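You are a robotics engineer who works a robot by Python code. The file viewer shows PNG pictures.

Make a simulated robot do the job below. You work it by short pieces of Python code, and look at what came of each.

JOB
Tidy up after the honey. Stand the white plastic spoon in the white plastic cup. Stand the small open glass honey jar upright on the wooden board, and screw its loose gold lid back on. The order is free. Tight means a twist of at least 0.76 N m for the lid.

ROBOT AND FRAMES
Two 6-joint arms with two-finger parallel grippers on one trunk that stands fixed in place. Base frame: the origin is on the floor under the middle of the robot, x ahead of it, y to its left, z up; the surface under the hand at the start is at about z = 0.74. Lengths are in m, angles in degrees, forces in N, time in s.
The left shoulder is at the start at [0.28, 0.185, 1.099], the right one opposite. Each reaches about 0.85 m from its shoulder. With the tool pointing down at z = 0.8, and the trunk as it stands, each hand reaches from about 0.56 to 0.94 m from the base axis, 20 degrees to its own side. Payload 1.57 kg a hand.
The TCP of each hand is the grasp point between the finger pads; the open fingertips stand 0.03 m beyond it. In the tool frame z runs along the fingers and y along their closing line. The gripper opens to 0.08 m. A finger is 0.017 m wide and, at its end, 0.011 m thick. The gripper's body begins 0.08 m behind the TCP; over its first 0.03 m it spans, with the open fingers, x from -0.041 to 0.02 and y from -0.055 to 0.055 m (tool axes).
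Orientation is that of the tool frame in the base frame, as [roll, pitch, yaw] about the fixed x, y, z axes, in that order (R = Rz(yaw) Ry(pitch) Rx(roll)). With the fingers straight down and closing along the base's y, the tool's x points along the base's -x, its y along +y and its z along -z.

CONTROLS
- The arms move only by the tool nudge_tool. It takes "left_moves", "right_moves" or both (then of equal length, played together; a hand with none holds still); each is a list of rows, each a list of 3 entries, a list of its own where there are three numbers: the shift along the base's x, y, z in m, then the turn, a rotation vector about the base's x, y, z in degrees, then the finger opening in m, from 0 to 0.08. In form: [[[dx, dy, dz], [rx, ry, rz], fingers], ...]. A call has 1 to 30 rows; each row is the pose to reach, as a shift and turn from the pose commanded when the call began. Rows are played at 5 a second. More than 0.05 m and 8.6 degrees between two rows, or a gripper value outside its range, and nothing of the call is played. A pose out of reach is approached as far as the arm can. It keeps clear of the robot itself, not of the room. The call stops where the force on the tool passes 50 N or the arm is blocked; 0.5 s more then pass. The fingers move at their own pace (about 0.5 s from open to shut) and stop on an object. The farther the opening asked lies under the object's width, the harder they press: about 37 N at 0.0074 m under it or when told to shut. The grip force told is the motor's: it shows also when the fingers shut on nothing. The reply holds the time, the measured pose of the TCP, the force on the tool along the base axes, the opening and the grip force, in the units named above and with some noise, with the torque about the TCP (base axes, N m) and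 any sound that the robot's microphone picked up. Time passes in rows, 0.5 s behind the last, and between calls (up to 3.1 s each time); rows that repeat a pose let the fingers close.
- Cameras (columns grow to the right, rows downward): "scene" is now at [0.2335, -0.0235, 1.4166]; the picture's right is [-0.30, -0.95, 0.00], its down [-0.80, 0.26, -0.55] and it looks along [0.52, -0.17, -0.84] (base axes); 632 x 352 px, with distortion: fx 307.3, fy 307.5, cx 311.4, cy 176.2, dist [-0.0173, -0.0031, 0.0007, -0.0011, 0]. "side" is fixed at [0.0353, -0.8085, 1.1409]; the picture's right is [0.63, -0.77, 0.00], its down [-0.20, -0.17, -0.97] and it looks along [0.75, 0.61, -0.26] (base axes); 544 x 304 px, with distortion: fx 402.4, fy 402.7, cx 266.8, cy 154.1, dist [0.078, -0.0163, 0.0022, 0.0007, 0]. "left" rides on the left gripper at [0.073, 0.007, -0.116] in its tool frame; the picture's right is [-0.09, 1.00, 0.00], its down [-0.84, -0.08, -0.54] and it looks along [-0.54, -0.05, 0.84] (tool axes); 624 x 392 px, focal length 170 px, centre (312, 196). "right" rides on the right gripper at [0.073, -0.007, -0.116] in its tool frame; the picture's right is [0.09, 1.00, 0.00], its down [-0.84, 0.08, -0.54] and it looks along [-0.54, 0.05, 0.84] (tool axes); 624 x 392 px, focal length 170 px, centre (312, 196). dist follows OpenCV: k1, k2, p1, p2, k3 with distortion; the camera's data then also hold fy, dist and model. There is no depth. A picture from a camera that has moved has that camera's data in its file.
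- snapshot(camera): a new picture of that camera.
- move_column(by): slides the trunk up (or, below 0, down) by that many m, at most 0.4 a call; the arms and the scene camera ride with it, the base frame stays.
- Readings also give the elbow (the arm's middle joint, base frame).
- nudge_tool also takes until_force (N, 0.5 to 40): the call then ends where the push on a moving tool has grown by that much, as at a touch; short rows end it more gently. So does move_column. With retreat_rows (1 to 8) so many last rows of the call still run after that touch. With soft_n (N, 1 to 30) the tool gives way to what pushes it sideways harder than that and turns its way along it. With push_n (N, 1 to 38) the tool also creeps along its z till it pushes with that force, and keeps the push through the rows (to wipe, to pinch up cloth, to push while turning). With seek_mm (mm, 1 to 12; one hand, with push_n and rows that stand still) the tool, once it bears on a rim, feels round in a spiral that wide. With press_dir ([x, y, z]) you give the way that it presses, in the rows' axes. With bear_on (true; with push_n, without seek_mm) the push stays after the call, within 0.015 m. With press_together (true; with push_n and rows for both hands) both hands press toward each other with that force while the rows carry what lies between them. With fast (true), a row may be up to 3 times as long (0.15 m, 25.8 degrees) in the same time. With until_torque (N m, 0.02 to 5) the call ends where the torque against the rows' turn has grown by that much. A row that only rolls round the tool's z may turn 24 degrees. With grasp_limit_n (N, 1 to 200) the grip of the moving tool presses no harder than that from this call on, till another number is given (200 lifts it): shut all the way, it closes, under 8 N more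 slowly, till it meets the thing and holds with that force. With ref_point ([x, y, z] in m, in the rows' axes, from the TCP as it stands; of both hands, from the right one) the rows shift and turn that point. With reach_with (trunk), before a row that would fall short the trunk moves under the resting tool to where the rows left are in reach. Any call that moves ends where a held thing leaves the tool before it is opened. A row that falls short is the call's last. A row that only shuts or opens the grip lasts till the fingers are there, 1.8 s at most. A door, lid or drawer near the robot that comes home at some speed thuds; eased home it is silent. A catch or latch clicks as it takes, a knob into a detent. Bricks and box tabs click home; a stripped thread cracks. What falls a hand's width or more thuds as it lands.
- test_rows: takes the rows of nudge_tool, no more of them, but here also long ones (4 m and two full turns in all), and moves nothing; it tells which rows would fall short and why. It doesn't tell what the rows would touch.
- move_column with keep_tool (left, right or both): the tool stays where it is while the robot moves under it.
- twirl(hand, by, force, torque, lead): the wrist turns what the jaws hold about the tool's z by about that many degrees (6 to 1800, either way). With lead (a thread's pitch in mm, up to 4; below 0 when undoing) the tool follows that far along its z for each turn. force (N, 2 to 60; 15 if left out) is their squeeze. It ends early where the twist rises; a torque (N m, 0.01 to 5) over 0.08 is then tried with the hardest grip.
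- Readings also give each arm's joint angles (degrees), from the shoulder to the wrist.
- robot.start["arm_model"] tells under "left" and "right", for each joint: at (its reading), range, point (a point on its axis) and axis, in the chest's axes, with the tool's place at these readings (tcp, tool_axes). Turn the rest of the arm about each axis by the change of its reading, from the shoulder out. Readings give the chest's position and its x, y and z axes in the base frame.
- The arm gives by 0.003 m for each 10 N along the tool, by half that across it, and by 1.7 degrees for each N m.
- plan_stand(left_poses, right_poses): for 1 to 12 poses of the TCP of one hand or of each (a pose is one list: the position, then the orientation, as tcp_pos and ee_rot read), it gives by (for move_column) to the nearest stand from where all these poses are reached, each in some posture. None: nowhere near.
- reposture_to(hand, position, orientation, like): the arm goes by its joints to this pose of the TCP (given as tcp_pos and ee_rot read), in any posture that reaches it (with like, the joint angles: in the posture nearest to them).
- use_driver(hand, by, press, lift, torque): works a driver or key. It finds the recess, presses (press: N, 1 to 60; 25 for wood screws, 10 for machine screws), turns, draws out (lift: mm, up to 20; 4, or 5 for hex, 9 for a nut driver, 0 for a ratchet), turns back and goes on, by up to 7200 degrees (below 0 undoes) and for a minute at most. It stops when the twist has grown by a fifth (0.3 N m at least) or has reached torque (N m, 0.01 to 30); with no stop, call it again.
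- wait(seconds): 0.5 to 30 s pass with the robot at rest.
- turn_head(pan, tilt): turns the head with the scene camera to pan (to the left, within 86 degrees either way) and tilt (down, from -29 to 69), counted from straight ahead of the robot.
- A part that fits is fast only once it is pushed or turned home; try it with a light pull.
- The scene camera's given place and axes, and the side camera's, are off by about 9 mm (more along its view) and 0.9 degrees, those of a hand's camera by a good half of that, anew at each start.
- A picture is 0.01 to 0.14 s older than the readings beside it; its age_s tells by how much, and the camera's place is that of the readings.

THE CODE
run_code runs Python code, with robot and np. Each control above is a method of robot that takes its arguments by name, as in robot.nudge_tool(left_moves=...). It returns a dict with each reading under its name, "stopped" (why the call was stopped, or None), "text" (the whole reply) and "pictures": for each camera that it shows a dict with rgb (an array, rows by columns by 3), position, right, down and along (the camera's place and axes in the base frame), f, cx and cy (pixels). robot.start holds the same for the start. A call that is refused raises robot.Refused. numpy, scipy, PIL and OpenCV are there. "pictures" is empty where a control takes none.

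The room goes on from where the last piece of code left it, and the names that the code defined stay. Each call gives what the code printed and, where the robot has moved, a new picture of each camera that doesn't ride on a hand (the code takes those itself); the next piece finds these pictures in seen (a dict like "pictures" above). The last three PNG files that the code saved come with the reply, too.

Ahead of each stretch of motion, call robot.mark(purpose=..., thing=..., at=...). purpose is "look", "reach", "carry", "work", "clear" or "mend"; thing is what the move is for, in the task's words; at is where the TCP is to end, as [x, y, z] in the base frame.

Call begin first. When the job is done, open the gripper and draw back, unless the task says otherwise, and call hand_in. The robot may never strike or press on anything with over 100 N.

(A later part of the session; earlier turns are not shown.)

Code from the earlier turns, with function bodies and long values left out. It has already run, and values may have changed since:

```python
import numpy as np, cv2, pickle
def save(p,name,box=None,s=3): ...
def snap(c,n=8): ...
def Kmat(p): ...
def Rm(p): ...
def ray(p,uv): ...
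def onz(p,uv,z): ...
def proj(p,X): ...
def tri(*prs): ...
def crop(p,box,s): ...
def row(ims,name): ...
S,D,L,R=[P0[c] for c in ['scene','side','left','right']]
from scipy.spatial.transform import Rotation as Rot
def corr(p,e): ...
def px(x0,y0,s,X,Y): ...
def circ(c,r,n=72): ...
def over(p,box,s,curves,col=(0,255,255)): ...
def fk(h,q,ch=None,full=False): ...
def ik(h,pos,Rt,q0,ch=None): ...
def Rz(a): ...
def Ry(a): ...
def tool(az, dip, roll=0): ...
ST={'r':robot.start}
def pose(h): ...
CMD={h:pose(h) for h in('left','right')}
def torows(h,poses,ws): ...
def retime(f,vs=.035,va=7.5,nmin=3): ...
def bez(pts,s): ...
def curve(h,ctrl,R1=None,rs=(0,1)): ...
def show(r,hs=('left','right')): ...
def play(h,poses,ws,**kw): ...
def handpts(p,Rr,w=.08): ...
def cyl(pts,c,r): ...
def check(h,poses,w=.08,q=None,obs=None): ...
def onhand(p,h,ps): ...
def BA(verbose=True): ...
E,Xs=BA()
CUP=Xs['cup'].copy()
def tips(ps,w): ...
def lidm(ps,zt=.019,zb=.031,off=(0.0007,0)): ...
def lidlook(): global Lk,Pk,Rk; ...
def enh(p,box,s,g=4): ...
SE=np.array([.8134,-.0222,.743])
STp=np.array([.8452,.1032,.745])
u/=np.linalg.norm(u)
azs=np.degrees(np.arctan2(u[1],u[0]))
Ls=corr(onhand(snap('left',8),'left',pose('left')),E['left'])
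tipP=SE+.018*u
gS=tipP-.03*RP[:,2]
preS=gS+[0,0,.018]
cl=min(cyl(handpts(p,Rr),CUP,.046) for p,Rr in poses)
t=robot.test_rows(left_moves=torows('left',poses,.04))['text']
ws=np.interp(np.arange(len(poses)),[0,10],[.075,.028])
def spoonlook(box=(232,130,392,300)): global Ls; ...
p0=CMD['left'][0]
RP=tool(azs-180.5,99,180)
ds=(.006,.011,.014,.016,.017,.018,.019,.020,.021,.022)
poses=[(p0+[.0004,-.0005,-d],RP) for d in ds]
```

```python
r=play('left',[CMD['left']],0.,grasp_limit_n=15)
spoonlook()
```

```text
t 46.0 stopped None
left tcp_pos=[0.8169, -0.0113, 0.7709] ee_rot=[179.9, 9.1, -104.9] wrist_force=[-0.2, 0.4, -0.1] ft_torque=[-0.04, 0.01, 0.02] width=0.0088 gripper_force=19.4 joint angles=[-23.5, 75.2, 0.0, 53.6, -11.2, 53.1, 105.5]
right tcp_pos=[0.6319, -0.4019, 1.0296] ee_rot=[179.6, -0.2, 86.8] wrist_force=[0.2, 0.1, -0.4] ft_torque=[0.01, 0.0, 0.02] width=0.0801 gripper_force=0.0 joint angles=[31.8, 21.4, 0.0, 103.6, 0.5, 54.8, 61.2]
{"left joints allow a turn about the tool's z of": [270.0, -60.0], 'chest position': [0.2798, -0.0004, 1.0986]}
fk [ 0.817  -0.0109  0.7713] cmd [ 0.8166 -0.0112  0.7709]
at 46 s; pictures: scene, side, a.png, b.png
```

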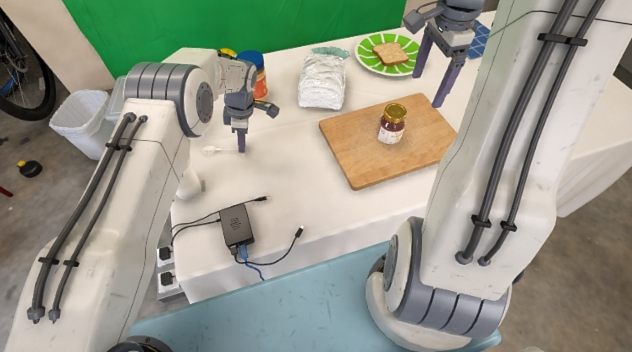

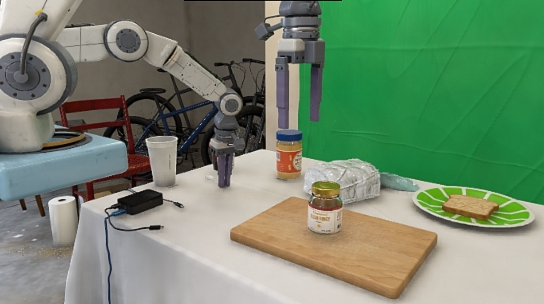

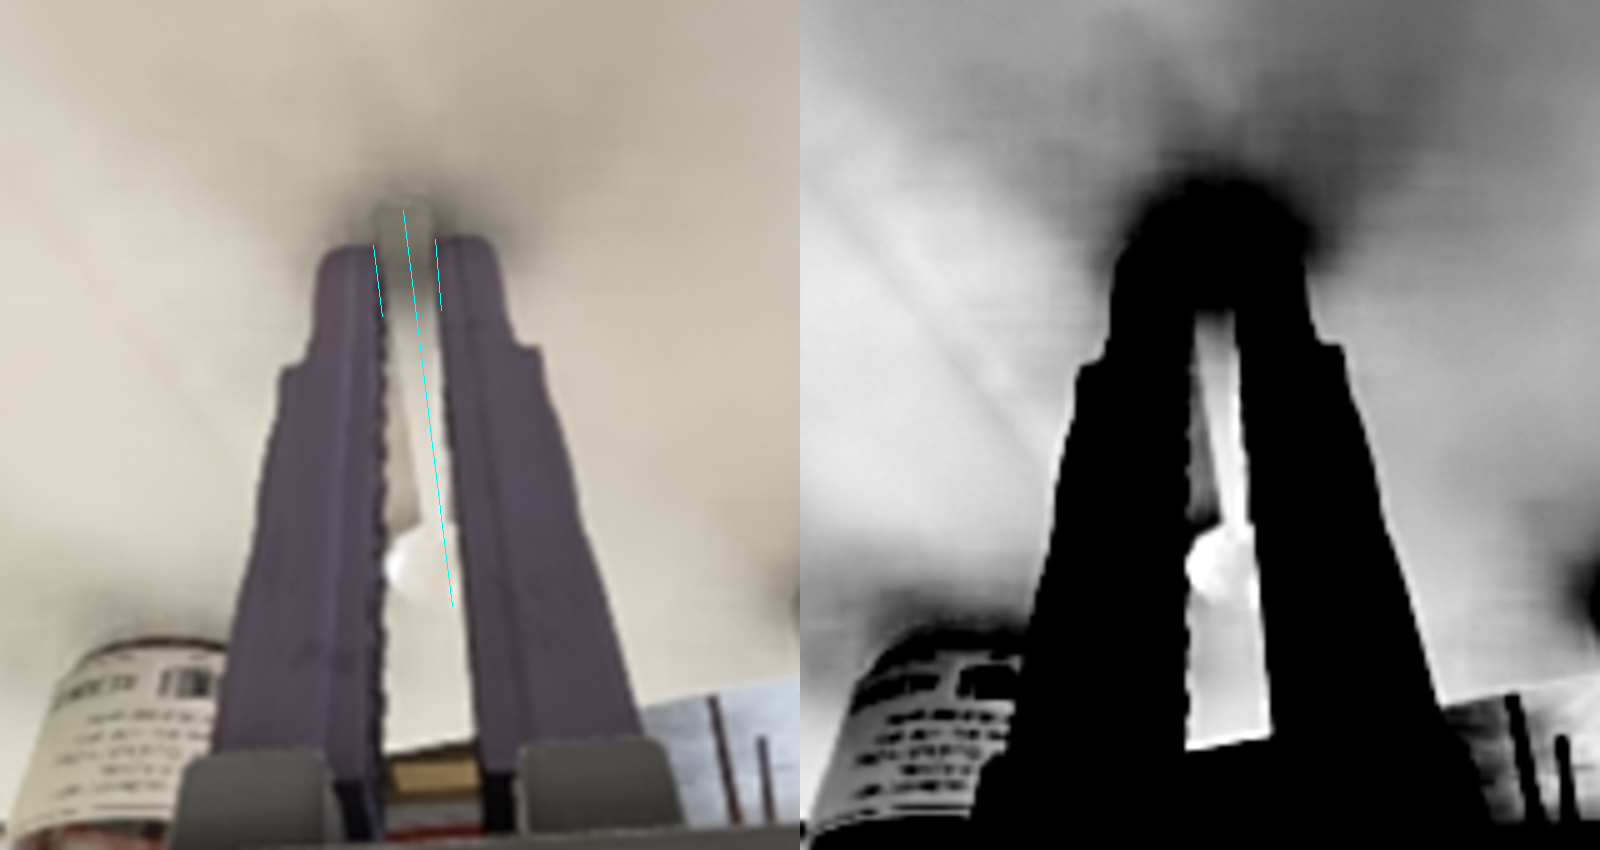

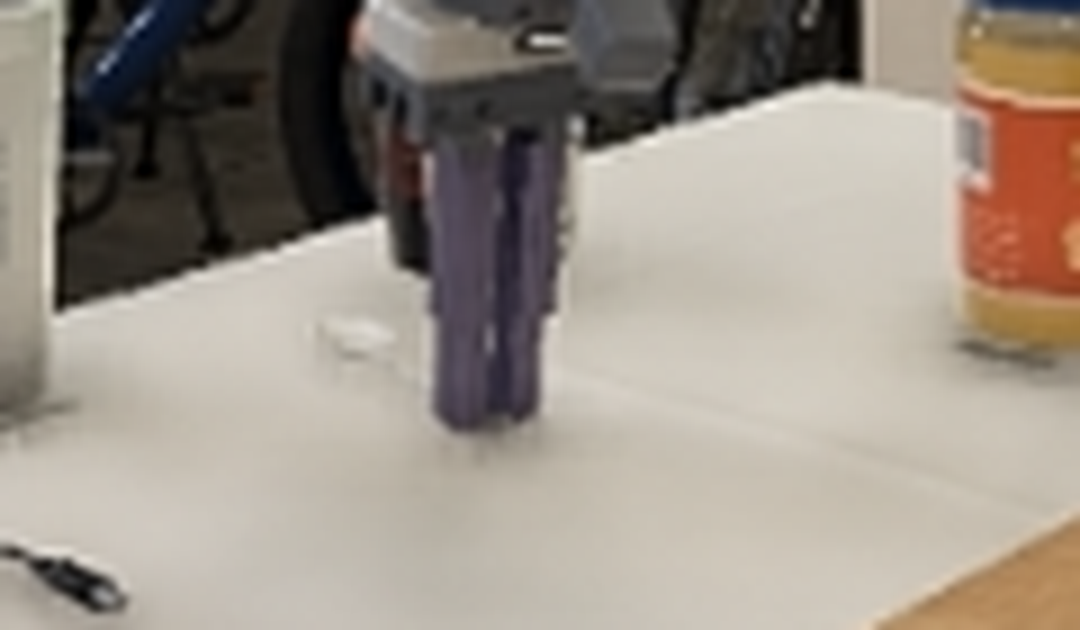

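```python
T,A=pose('left')
sTip=A.T@(STp+[.001,0,0]-T);sEnd=A.T@(SE-T);print(sTip,sEnd)
Lgrip=Ls
RC=tool(-85,33,180);dC=np.array([np.cos(np.radians(-85)),np.sin(np.radians(-85)),0])
tipF=np.array([CUP[0],CUP[1],.754])-.021*dC
tcpF=tipF-RC@sTip;print(tcpF,tcpF+RC@sEnd)
robot.mark(purpose='carry',thing='white plastic spoon',at=tcpF.tolist())
p0,R0=CMD['left']
r=play('left',[(p0+[0,0,d],R0) for d in(.006,.018,.032,.042)],0.)
T,A=pose('left');SEw,STw=SE.copy(),STp.copy()
SE,STp=T+A@sEnd,T+A@sTip
spoonlook()
```

```text
[-0.1126  0.001   0.0443] [0.0157 0.0005 0.0257]
[0.725  0.1485 0.8725] [0.7271 0.1185 0.8717]
t 47.3 stopped None
left tcp_pos=[0.8181, -0.0095, 0.814] ee_rot=[180.0, 9.1, -104.9] wrist_force=[0.6, 0.3, 0.4] ft_torque=[-0.02, -0.01, 0.0] width=0.0086 gripper_force=18.5 joint angles=[-23.5, 69.5, 0.0, 57.0, -10.8, 55.3, 104.9]
right tcp_pos=[0.6319, -0.4019, 1.0296] ee_rot=[179.6, -0.2, 86.8] wrist_force=[-0.1, -0.3, 0.4] ft_torque=[0.0, -0.01, -0.02] width=0.0801 gripper_force=0.0 joint angles=[31.8, 21.4, 0.0, 103.6, 0.5, 54.8, 61.2]
{"left joints allow a turn about the tool's z of": [270.0, -60.0], 'chest position': [0.2798, -0.0004, 1.0986]}
fk [ 0.8166 -0.011   0.8136] cmd [ 0.8166 -0.0112  0.8129]
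at 47 s; pictures: scene, side, a.png, b.png
```

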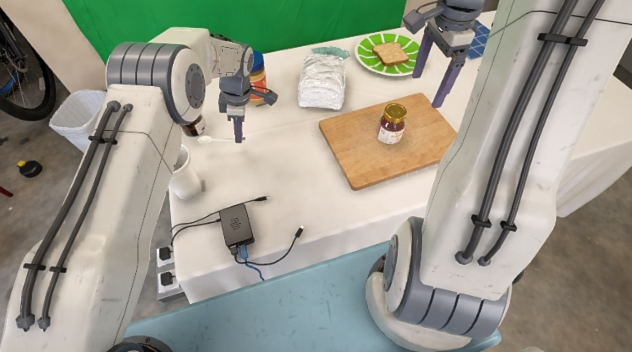

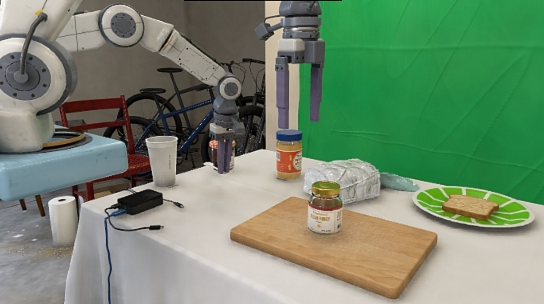

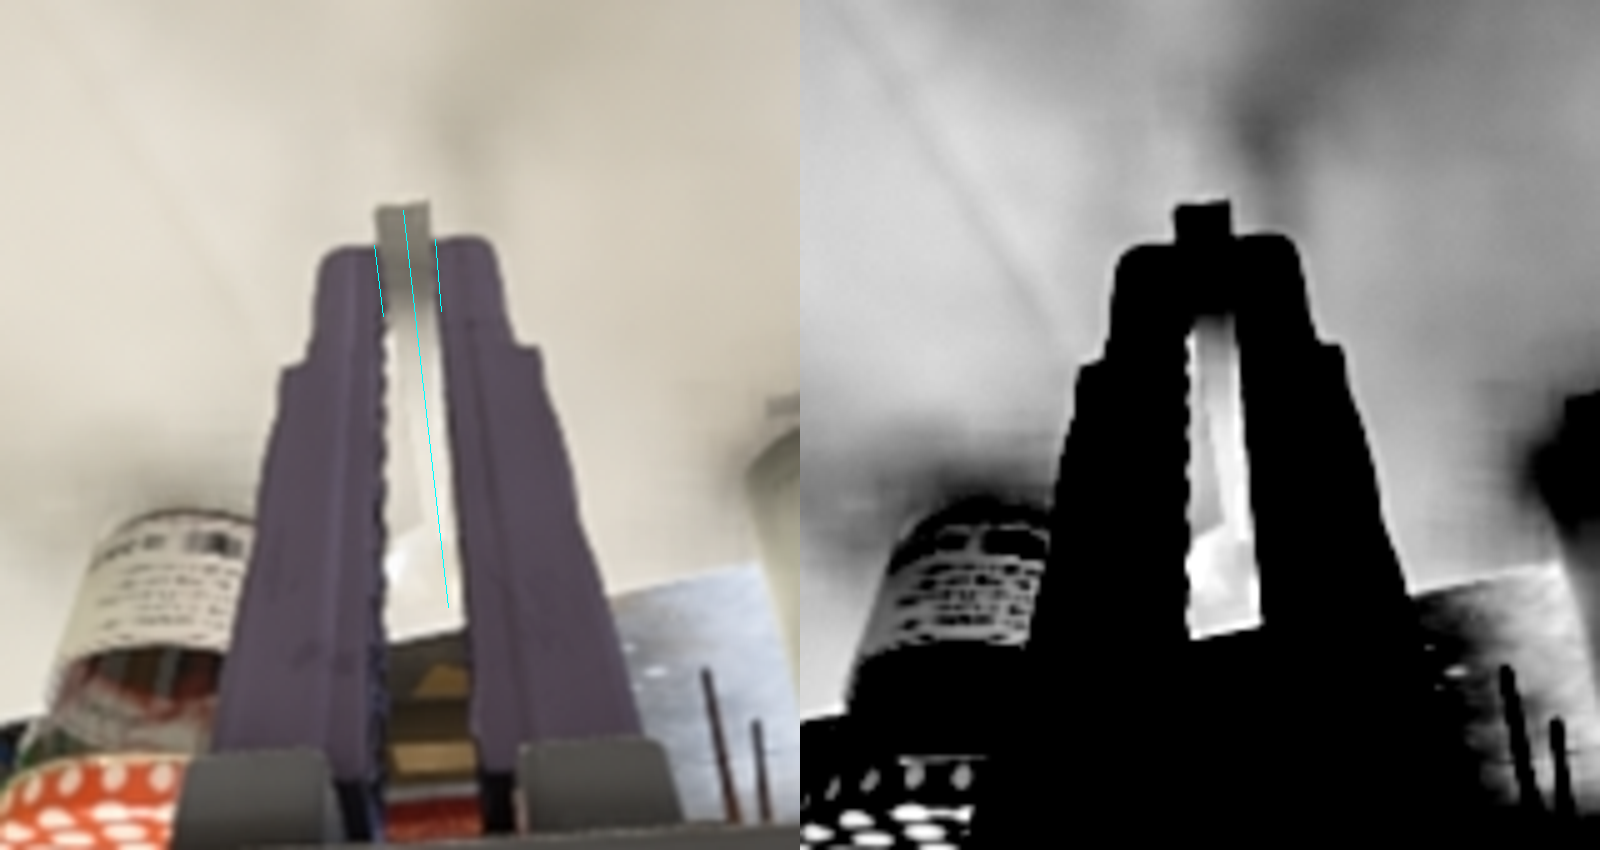

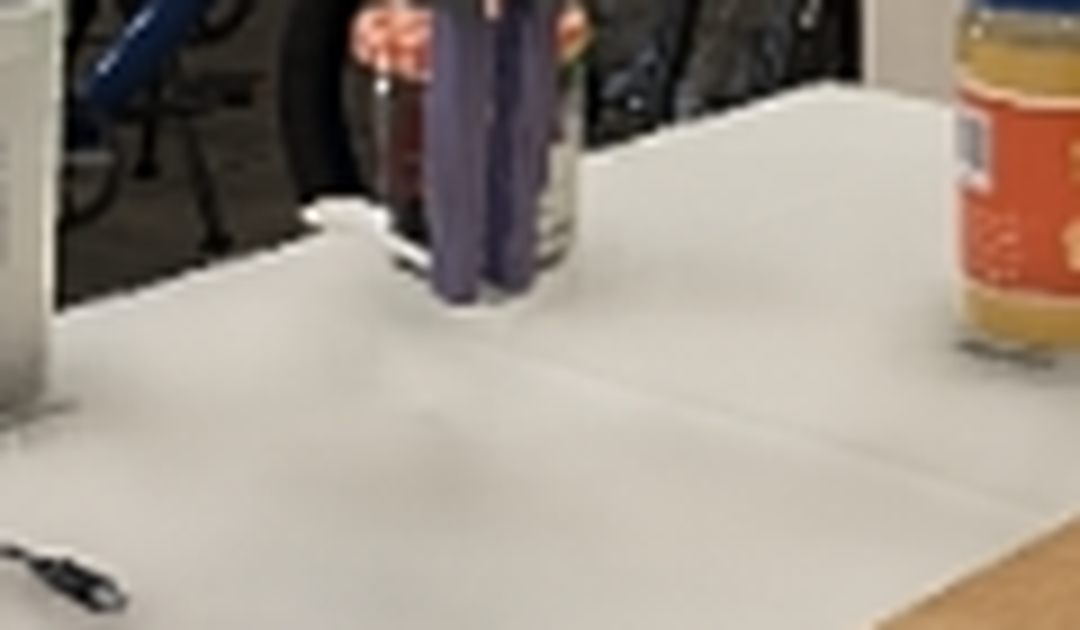

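```python
p0,R0=CMD['left'];t0=p0+R0@sTip
hov=tipF+[0,0,.142]
rv=Rot.from_matrix(RC@R0.T).as_rotvec()
def f(s):
    Rr=Rot.from_rotvec(rv*np.clip((s-.03)/.9,0,1)).as_matrix()@R0
    return bez([t0,t0+[-.01,0,.08],[.80,.125,.925],hov+[.004,-.002,.035],hov],s)-Rr@sTip,Rr
poses,ss=retime(f,.028,6)
JAM=np.array([.931,.114,.836])
ok=True
for p,Rr in poses:
    sp=np.array([p+Rr@(sTip+(sEnd-sTip)*a) for a in np.linspace(0,1,8)]);al=np.r_[sp,handpts(p,Rr,.01)]
    a,b=cyl(al,CUP,.046),cyl(al,JAM,.045);print(p,sp[0],'%.3f %.3f'%(a,b));ok&=min(a,b)>.016
t=robot.test_rows(left_moves=torows('left',poses+[(tcpF,RC)],0.))['text'];print(t)
assert ok and 'every row is in reach' in t
r=play('left',poses,0.)
def cuplook():
    global Ls,Ds,Ss
    T,A=pose('left')
    cv=[np.array([T+A@sEnd,T+A@sTip]),circ(CUP,.045),circ([*CUP[:2],.743],.029)]
    Ls=corr(onhand(snap('left',8),'left',pose('left')),E['left']);Ds=corr(snap('side',6),E['side']);Ss=corr(snap('scene',6),E['scene'])
    row([over(Ls,(212,100,412,300),4,cv),crop(Ls,(212,100,412,300),4)],'a.png')
    row([over(Ds,(110,50,220,200),6,cv),over(Ss,(110,90,220,220),6,cv)],'b.png')
cuplook()
```

```text
[ 0.8152 -0.0109  0.8251] [0.8443 0.1035 0.7983] 0.084 0.042
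[ 0.8142 -0.0084  0.8497] [0.841  0.1044 0.8148] 0.080 0.046
[ 0.812  -0.0038  0.8764] [0.8361 0.1063 0.8324] 0.075 0.050
[0.8083 0.0028 0.9024] [0.8296 0.1094 0.8493] 0.068 0.058
[0.803  0.0117 0.9276] [0.8214 0.1137 0.8651] 0.059 0.071
[0.796  0.0229 0.9513] [0.8115 0.1192 0.8796] 0.048 0.086
[0.7873 0.0366 0.973 ] [0.7999 0.1259 0.8924] 0.037 0.103
[0.7774 0.0521 0.9916] [0.787  0.1334 0.9025] 0.032 0.120
[0.7669 0.069  1.0065] [0.7737 0.1414 0.9098] 0.033 0.136
[0.7562 0.0866 1.0174] [0.7604 0.1494 0.914 ] 0.036 0.151
[0.7461 0.1045 1.0242] [0.7479 0.1569 0.9152] 0.038 0.164
[0.7372 0.1221 1.027 ] [0.7369 0.1636 0.9133] 0.036 0.174
[0.7308 0.1376 1.0258] [0.7287 0.1685 0.9088] 0.031 0.180
[0.7276 0.147  1.0224] [0.7245 0.1711 0.9039] 0.026 0.182
[0.725  0.1485 1.0145] [0.7219 0.1725 0.896 ] 0.018 0.182
every row is in reach
t 50.7 stopped None
left tcp_pos=[0.7267, 0.1476, 1.0168] ee_rot=[179.5, -57.1, -84.4] wrist_force=[0.0, -0.3, 0.6] ft_torque=[-0.01, 0.0, -0.05] width=0.0086 gripper_force=19.0 joint angles=[19.4, 39.2, 0.0, 98.8, 57.4, 74.7, 42.6]
right tcp_pos=[0.6319, -0.4018, 1.0296] ee_rot=[179.6, -0.2, 86.8] wrist_force=[0.1, -0.1, -1.2] ft_torque=[0.02, 0.01, -0.02] width=0.0801 gripper_force=0.0 joint angles=[31.8, 21.4, 0.0, 103.6, 0.5, 54.8, 61.2]
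{"left joints allow a turn about the tool's z of": [210.0, -130.0], 'chest position': [0.2798, -0.0003, 1.0986]}
at 51 s; pictures: scene, side, a.png, b.png
```

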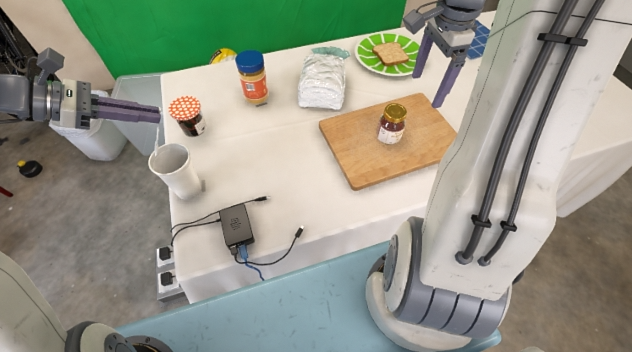

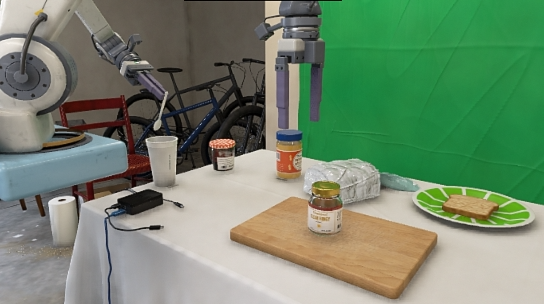

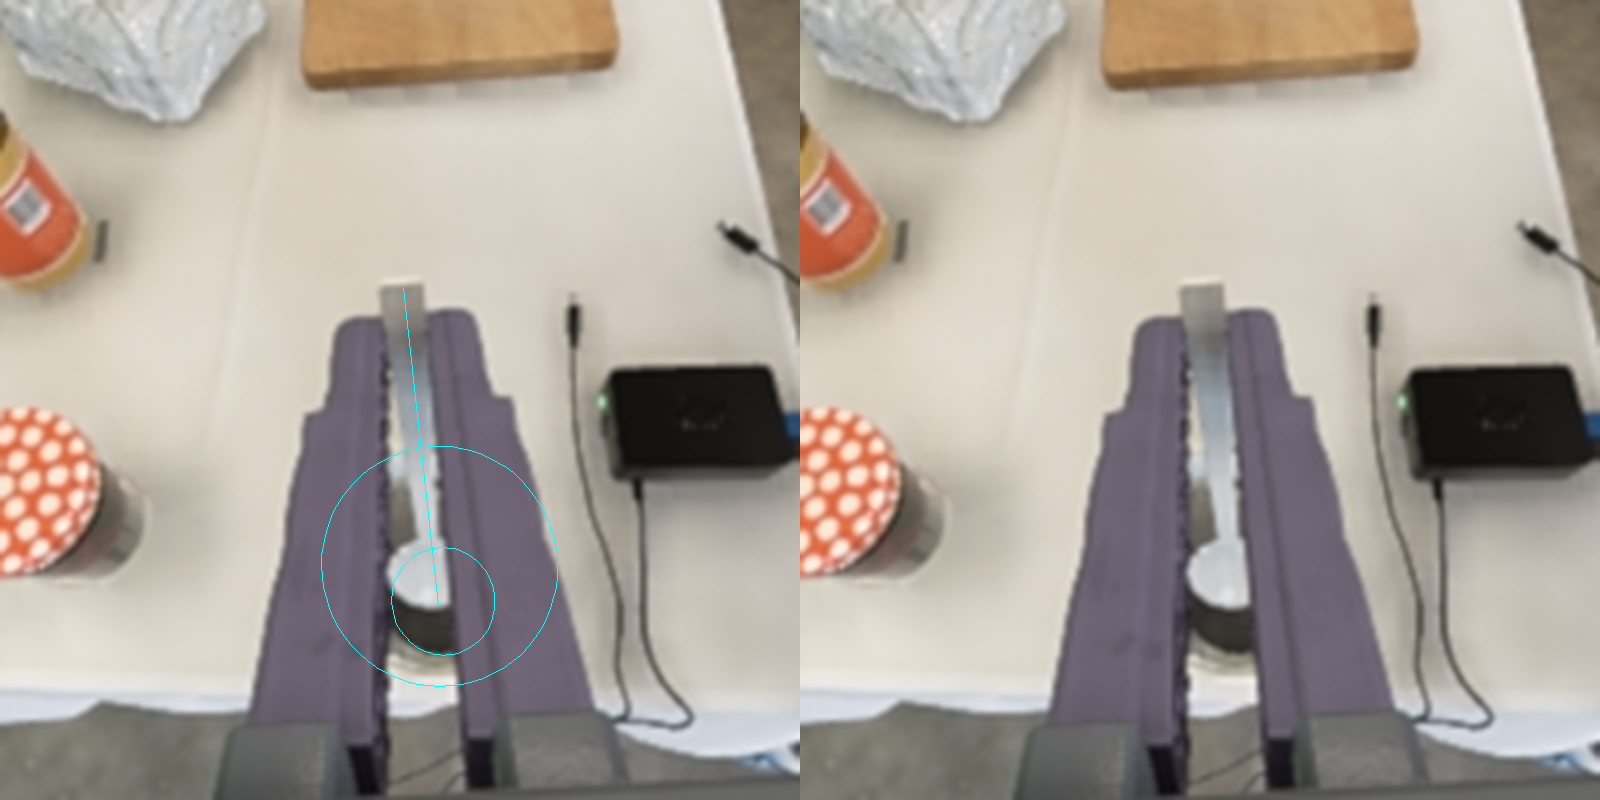

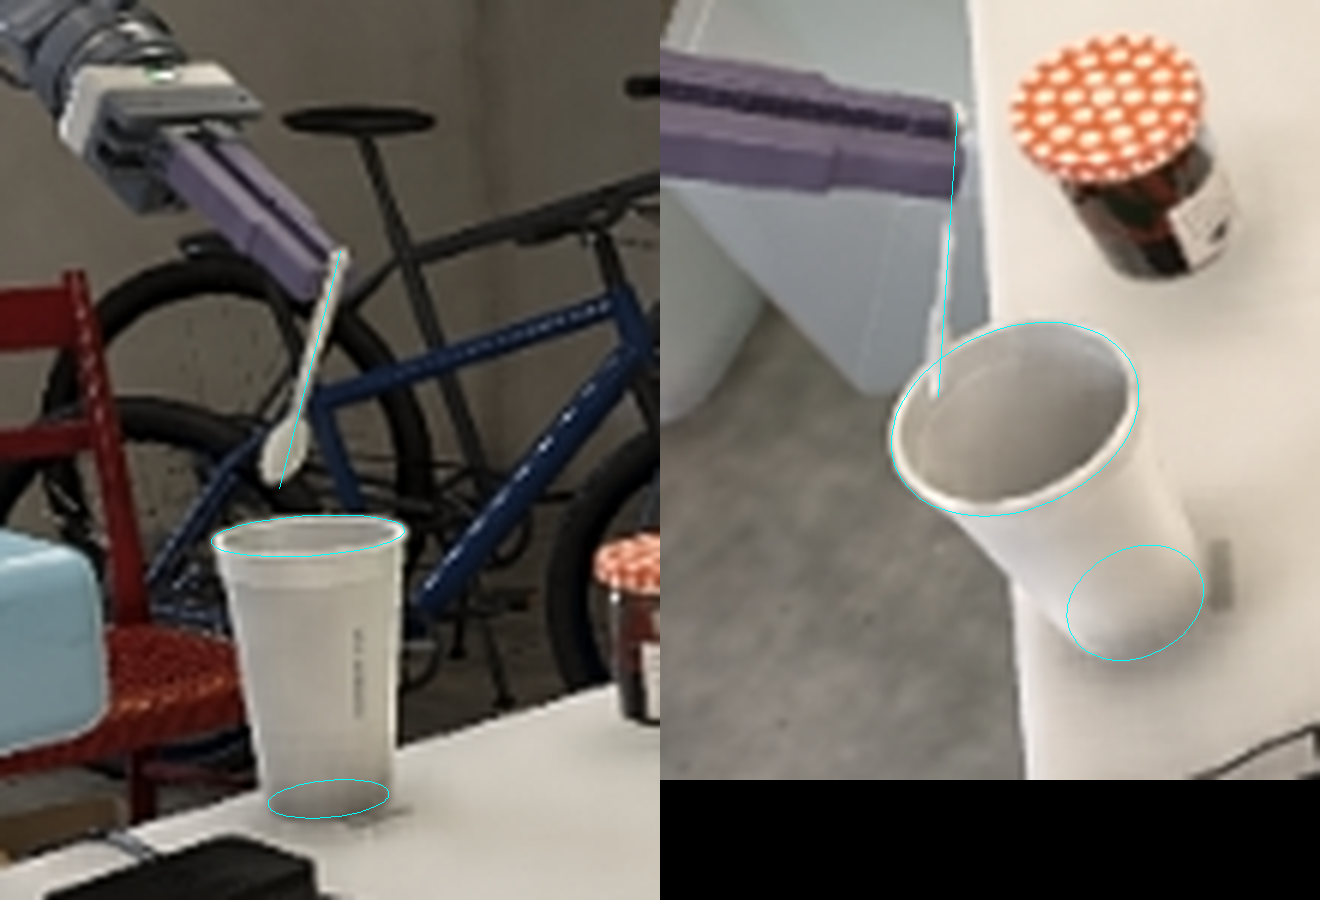

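```python
tF=tcpF+[-.0005,-.001,-.001]
poses,ss=retime(curve('left',[tF]),.02)
r=play('left',poses,0.)
cuplook()
```

```text
t 52.9 stopped None
left tcp_pos=[0.7252, 0.1472, 0.8706] ee_rot=[179.5, -57.0, -84.4] wrist_force=[1.2, 0.2, -0.2] ft_torque=[0.07, -0.02, -0.01] width=0.0086 gripper_force=18.7 joint angles=[19.3, 58.2, 0.0, 96.5, 62.6, 66.2, 27.2]
right tcp_pos=[0.6319, -0.4018, 1.0296] ee_rot=[179.6, -0.2, 86.8] wrist_force=[-1.2, -0.4, -0.6] ft_torque=[-0.02, 0.03, 0.01] width=0.0801 gripper_force=0.1 joint angles=[31.8, 21.4, 0.0, 103.6, 0.5, 54.8, 61.2]
{"left joints allow a turn about the tool's z of": [200.0, -140.0], 'chest position': [0.2798, -0.0003, 1.0986]}
at 53 s; pictures: scene, side, a.png, b.png
```

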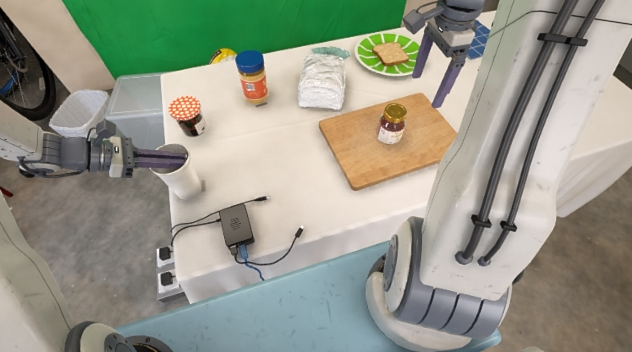

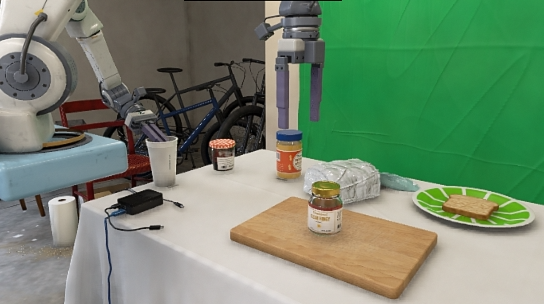

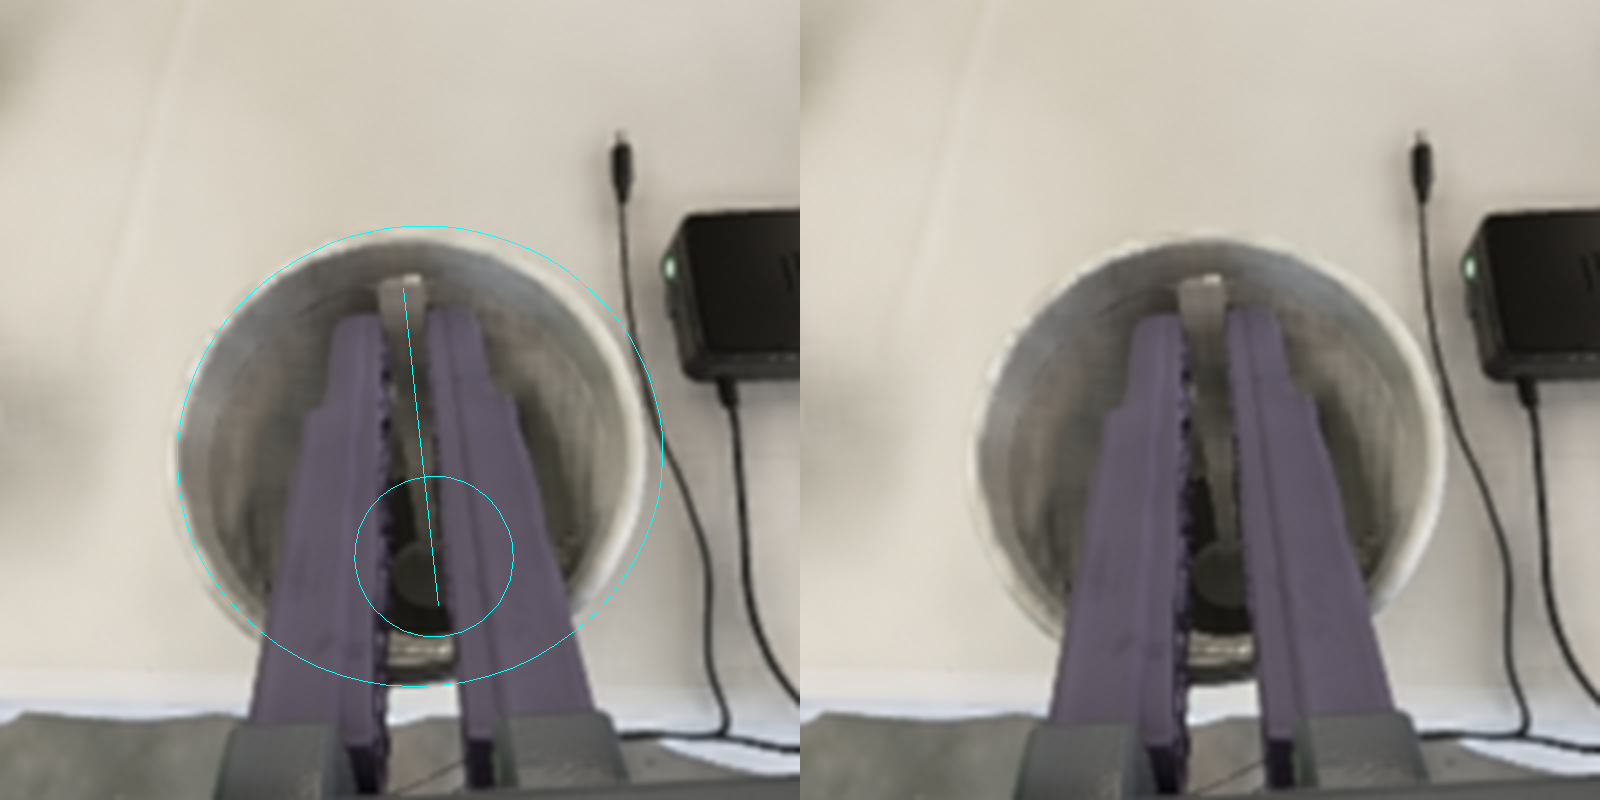

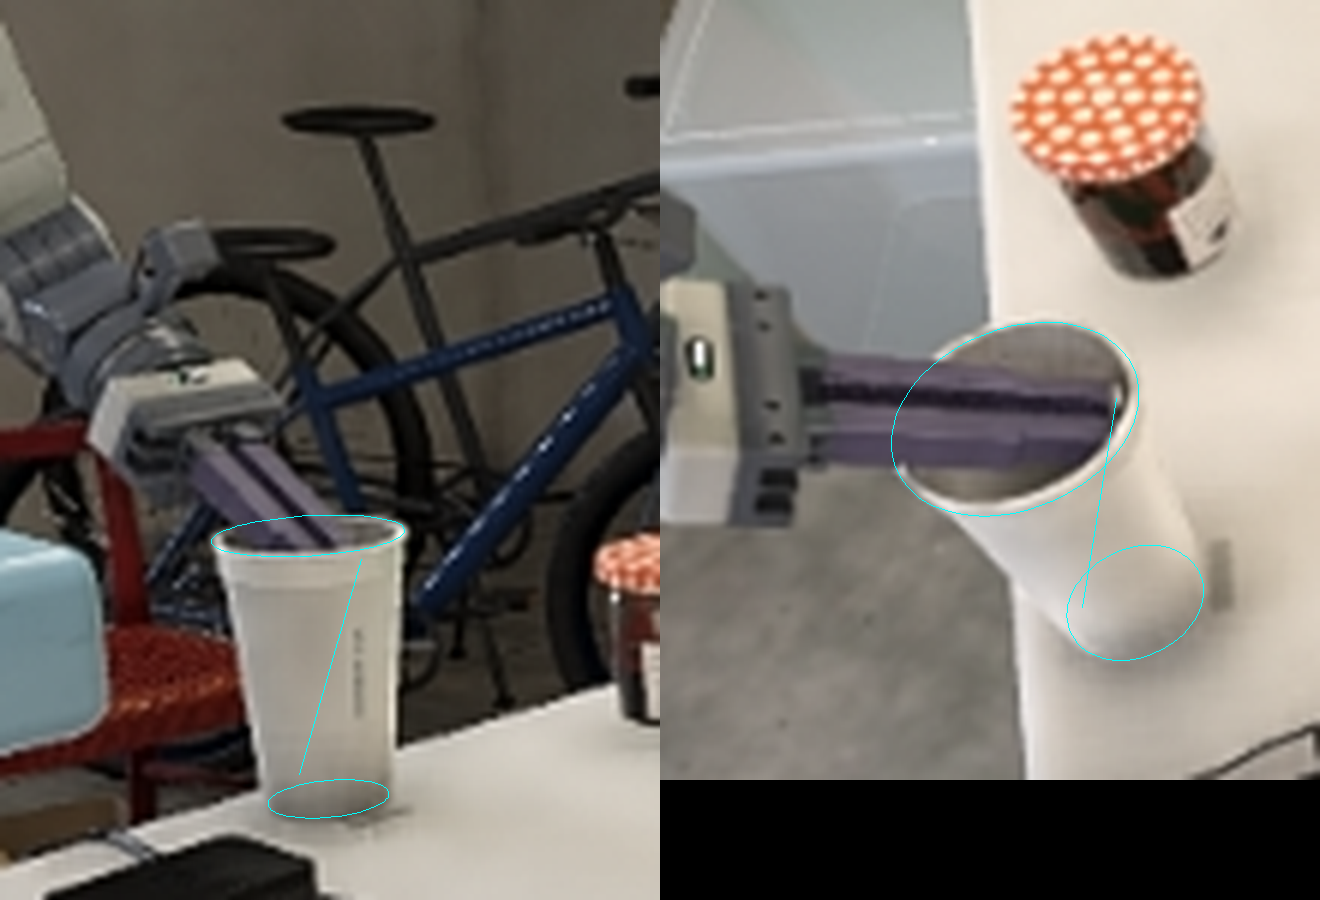

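```python
p0,R0=CMD['left']
end=p0+[-.004,.045,.125]
poses,ss=retime(curve('left',[p0+[-.001,.014,.05],end]),.022)
ws=[.016]*2+[float(np.interp(p[2]-p0[2],[0,.05,.12],[.016,.016,.07])) for p,_ in poses]
robot.mark(purpose='clear',thing='white plastic spoon',at=end.tolist())
r=play('left',[(p0,R0)]*2+poses,ws)
Ls=corr(onhand(snap('left',8),'left',pose('left')),E['left']);Ds=corr(snap('side',8),E['side']);Ss=corr(snap('scene',8),E['scene'])
row([crop(Ls,(267,160,367,260),8),crop(Ss,(135,130,215,210),9)],'a.png')
Rs=snap('right',8)
row([crop(Ds,(290,170,360,245),10),crop(Ss,(360,90,430,160),10)],'b.png')
row([crop(S,(140,20,480,290),2),crop(Ss,(140,20,480,290),2)],'c.png')
```

```text
t 55.6 stopped None
left tcp_pos=[0.722, 0.1927, 0.9978] ee_rot=[179.4, -57.1, -84.3] wrist_force=[-0.4, -0.3, -0.2] ft_torque=[-0.01, 0.01, -0.03] width=0.0688 gripper_force=0.0 joint angles=[24.6, 43.0, 0.0, 95.9, 54.2, 77.2, 39.9]
right tcp_pos=[0.6319, -0.4018, 1.0296] ee_rot=[179.6, -0.2, 86.8] wrist_force=[0.5, 0.4, -0.7] ft_torque=[0.01, -0.01, -0.02] width=0.0801 gripper_force=0.1 joint angles=[31.8, 21.4, 0.0, 103.6, 0.5, 54.8, 61.2]
{"left joints allow a turn about the tool's z of": [210.0, -130.0], 'chest position': [0.2798, -0.0003, 1.0986]}
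at 56 s; pictures: scene, side, a.png, b.png, c.png
```

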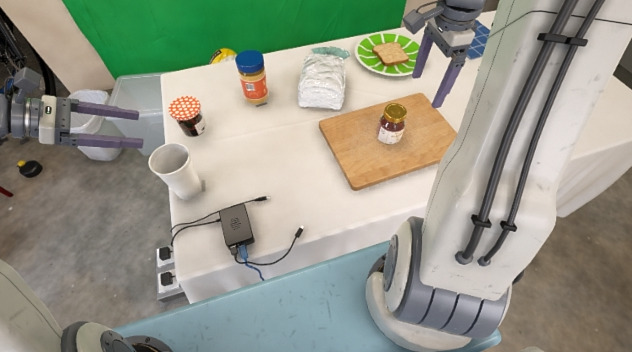

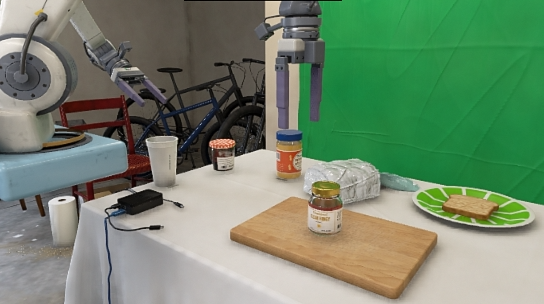

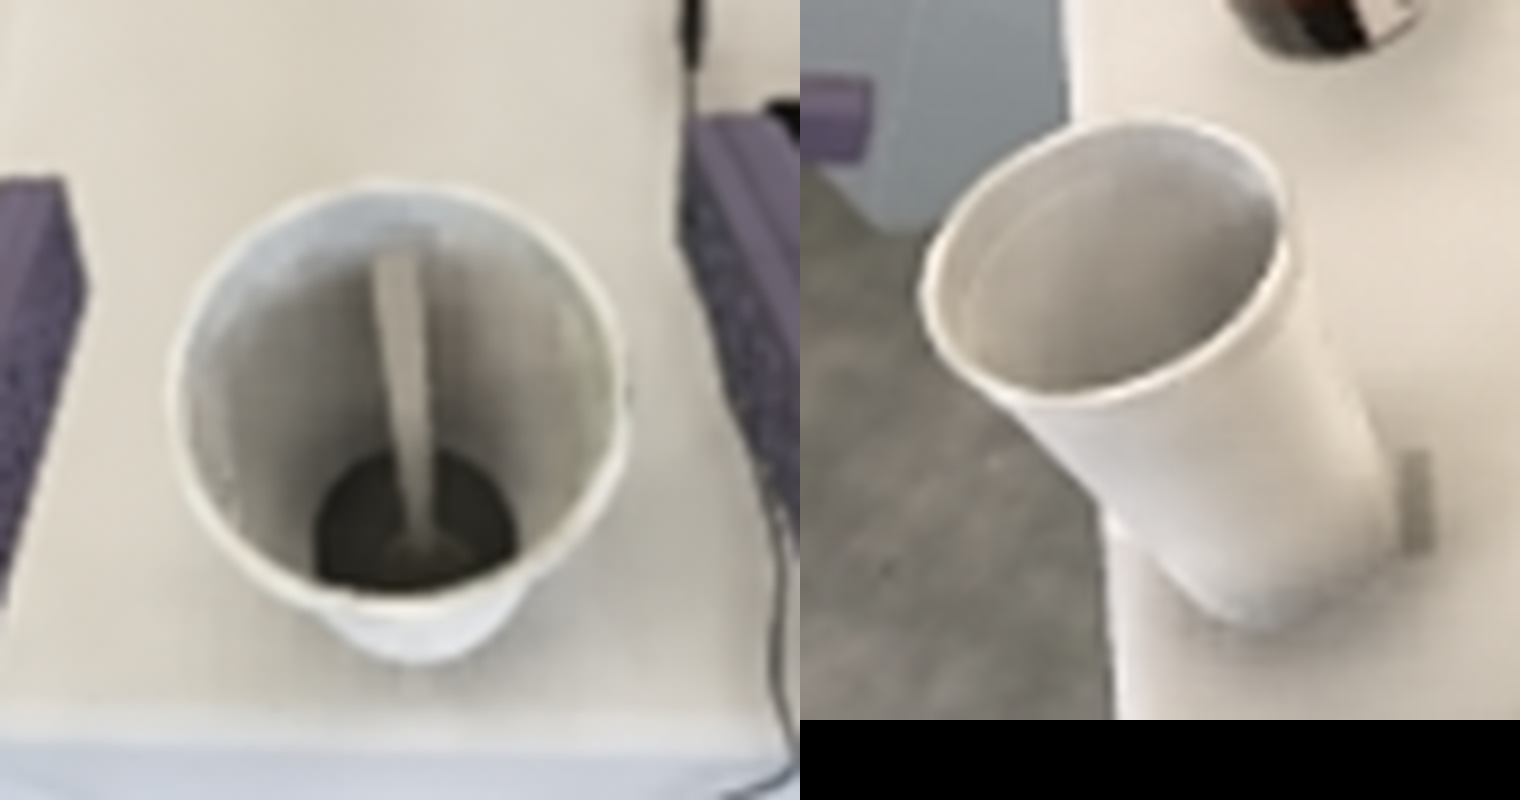

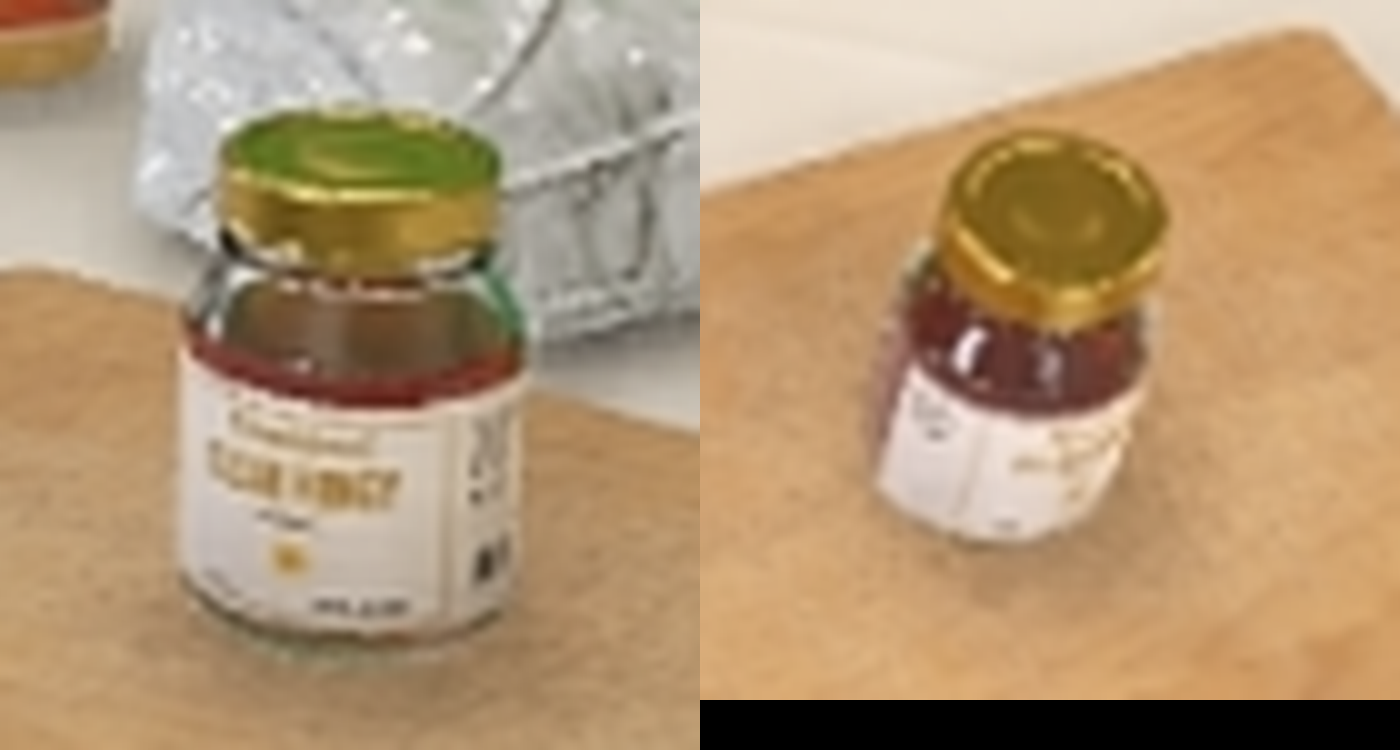

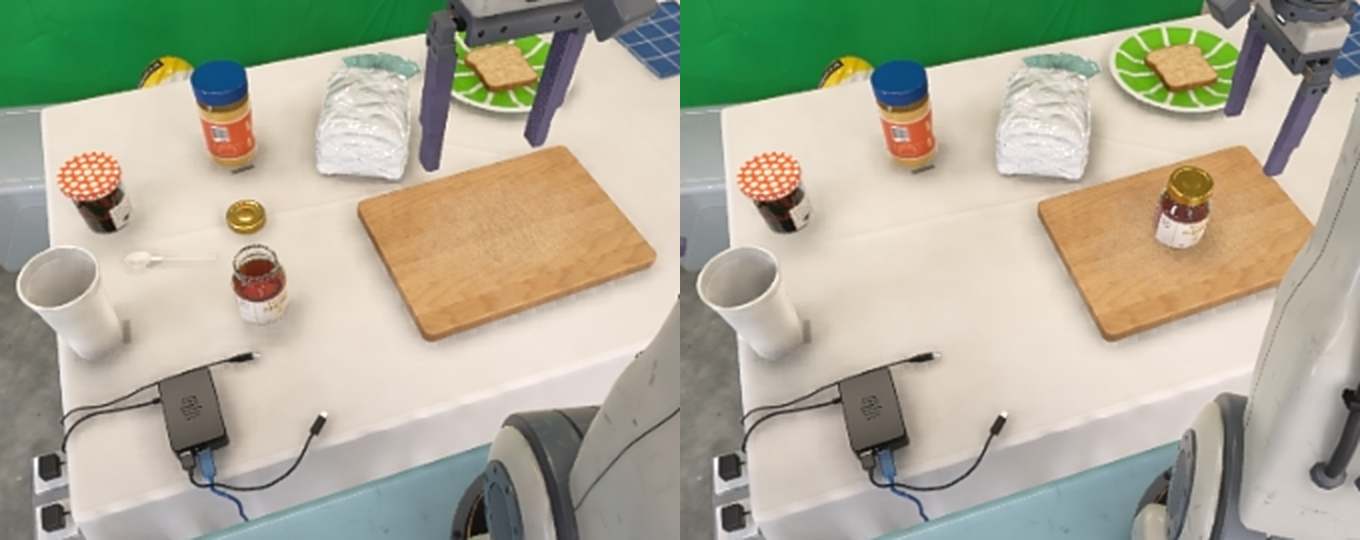

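Request:
hand_in()

```text
Handed in.
```

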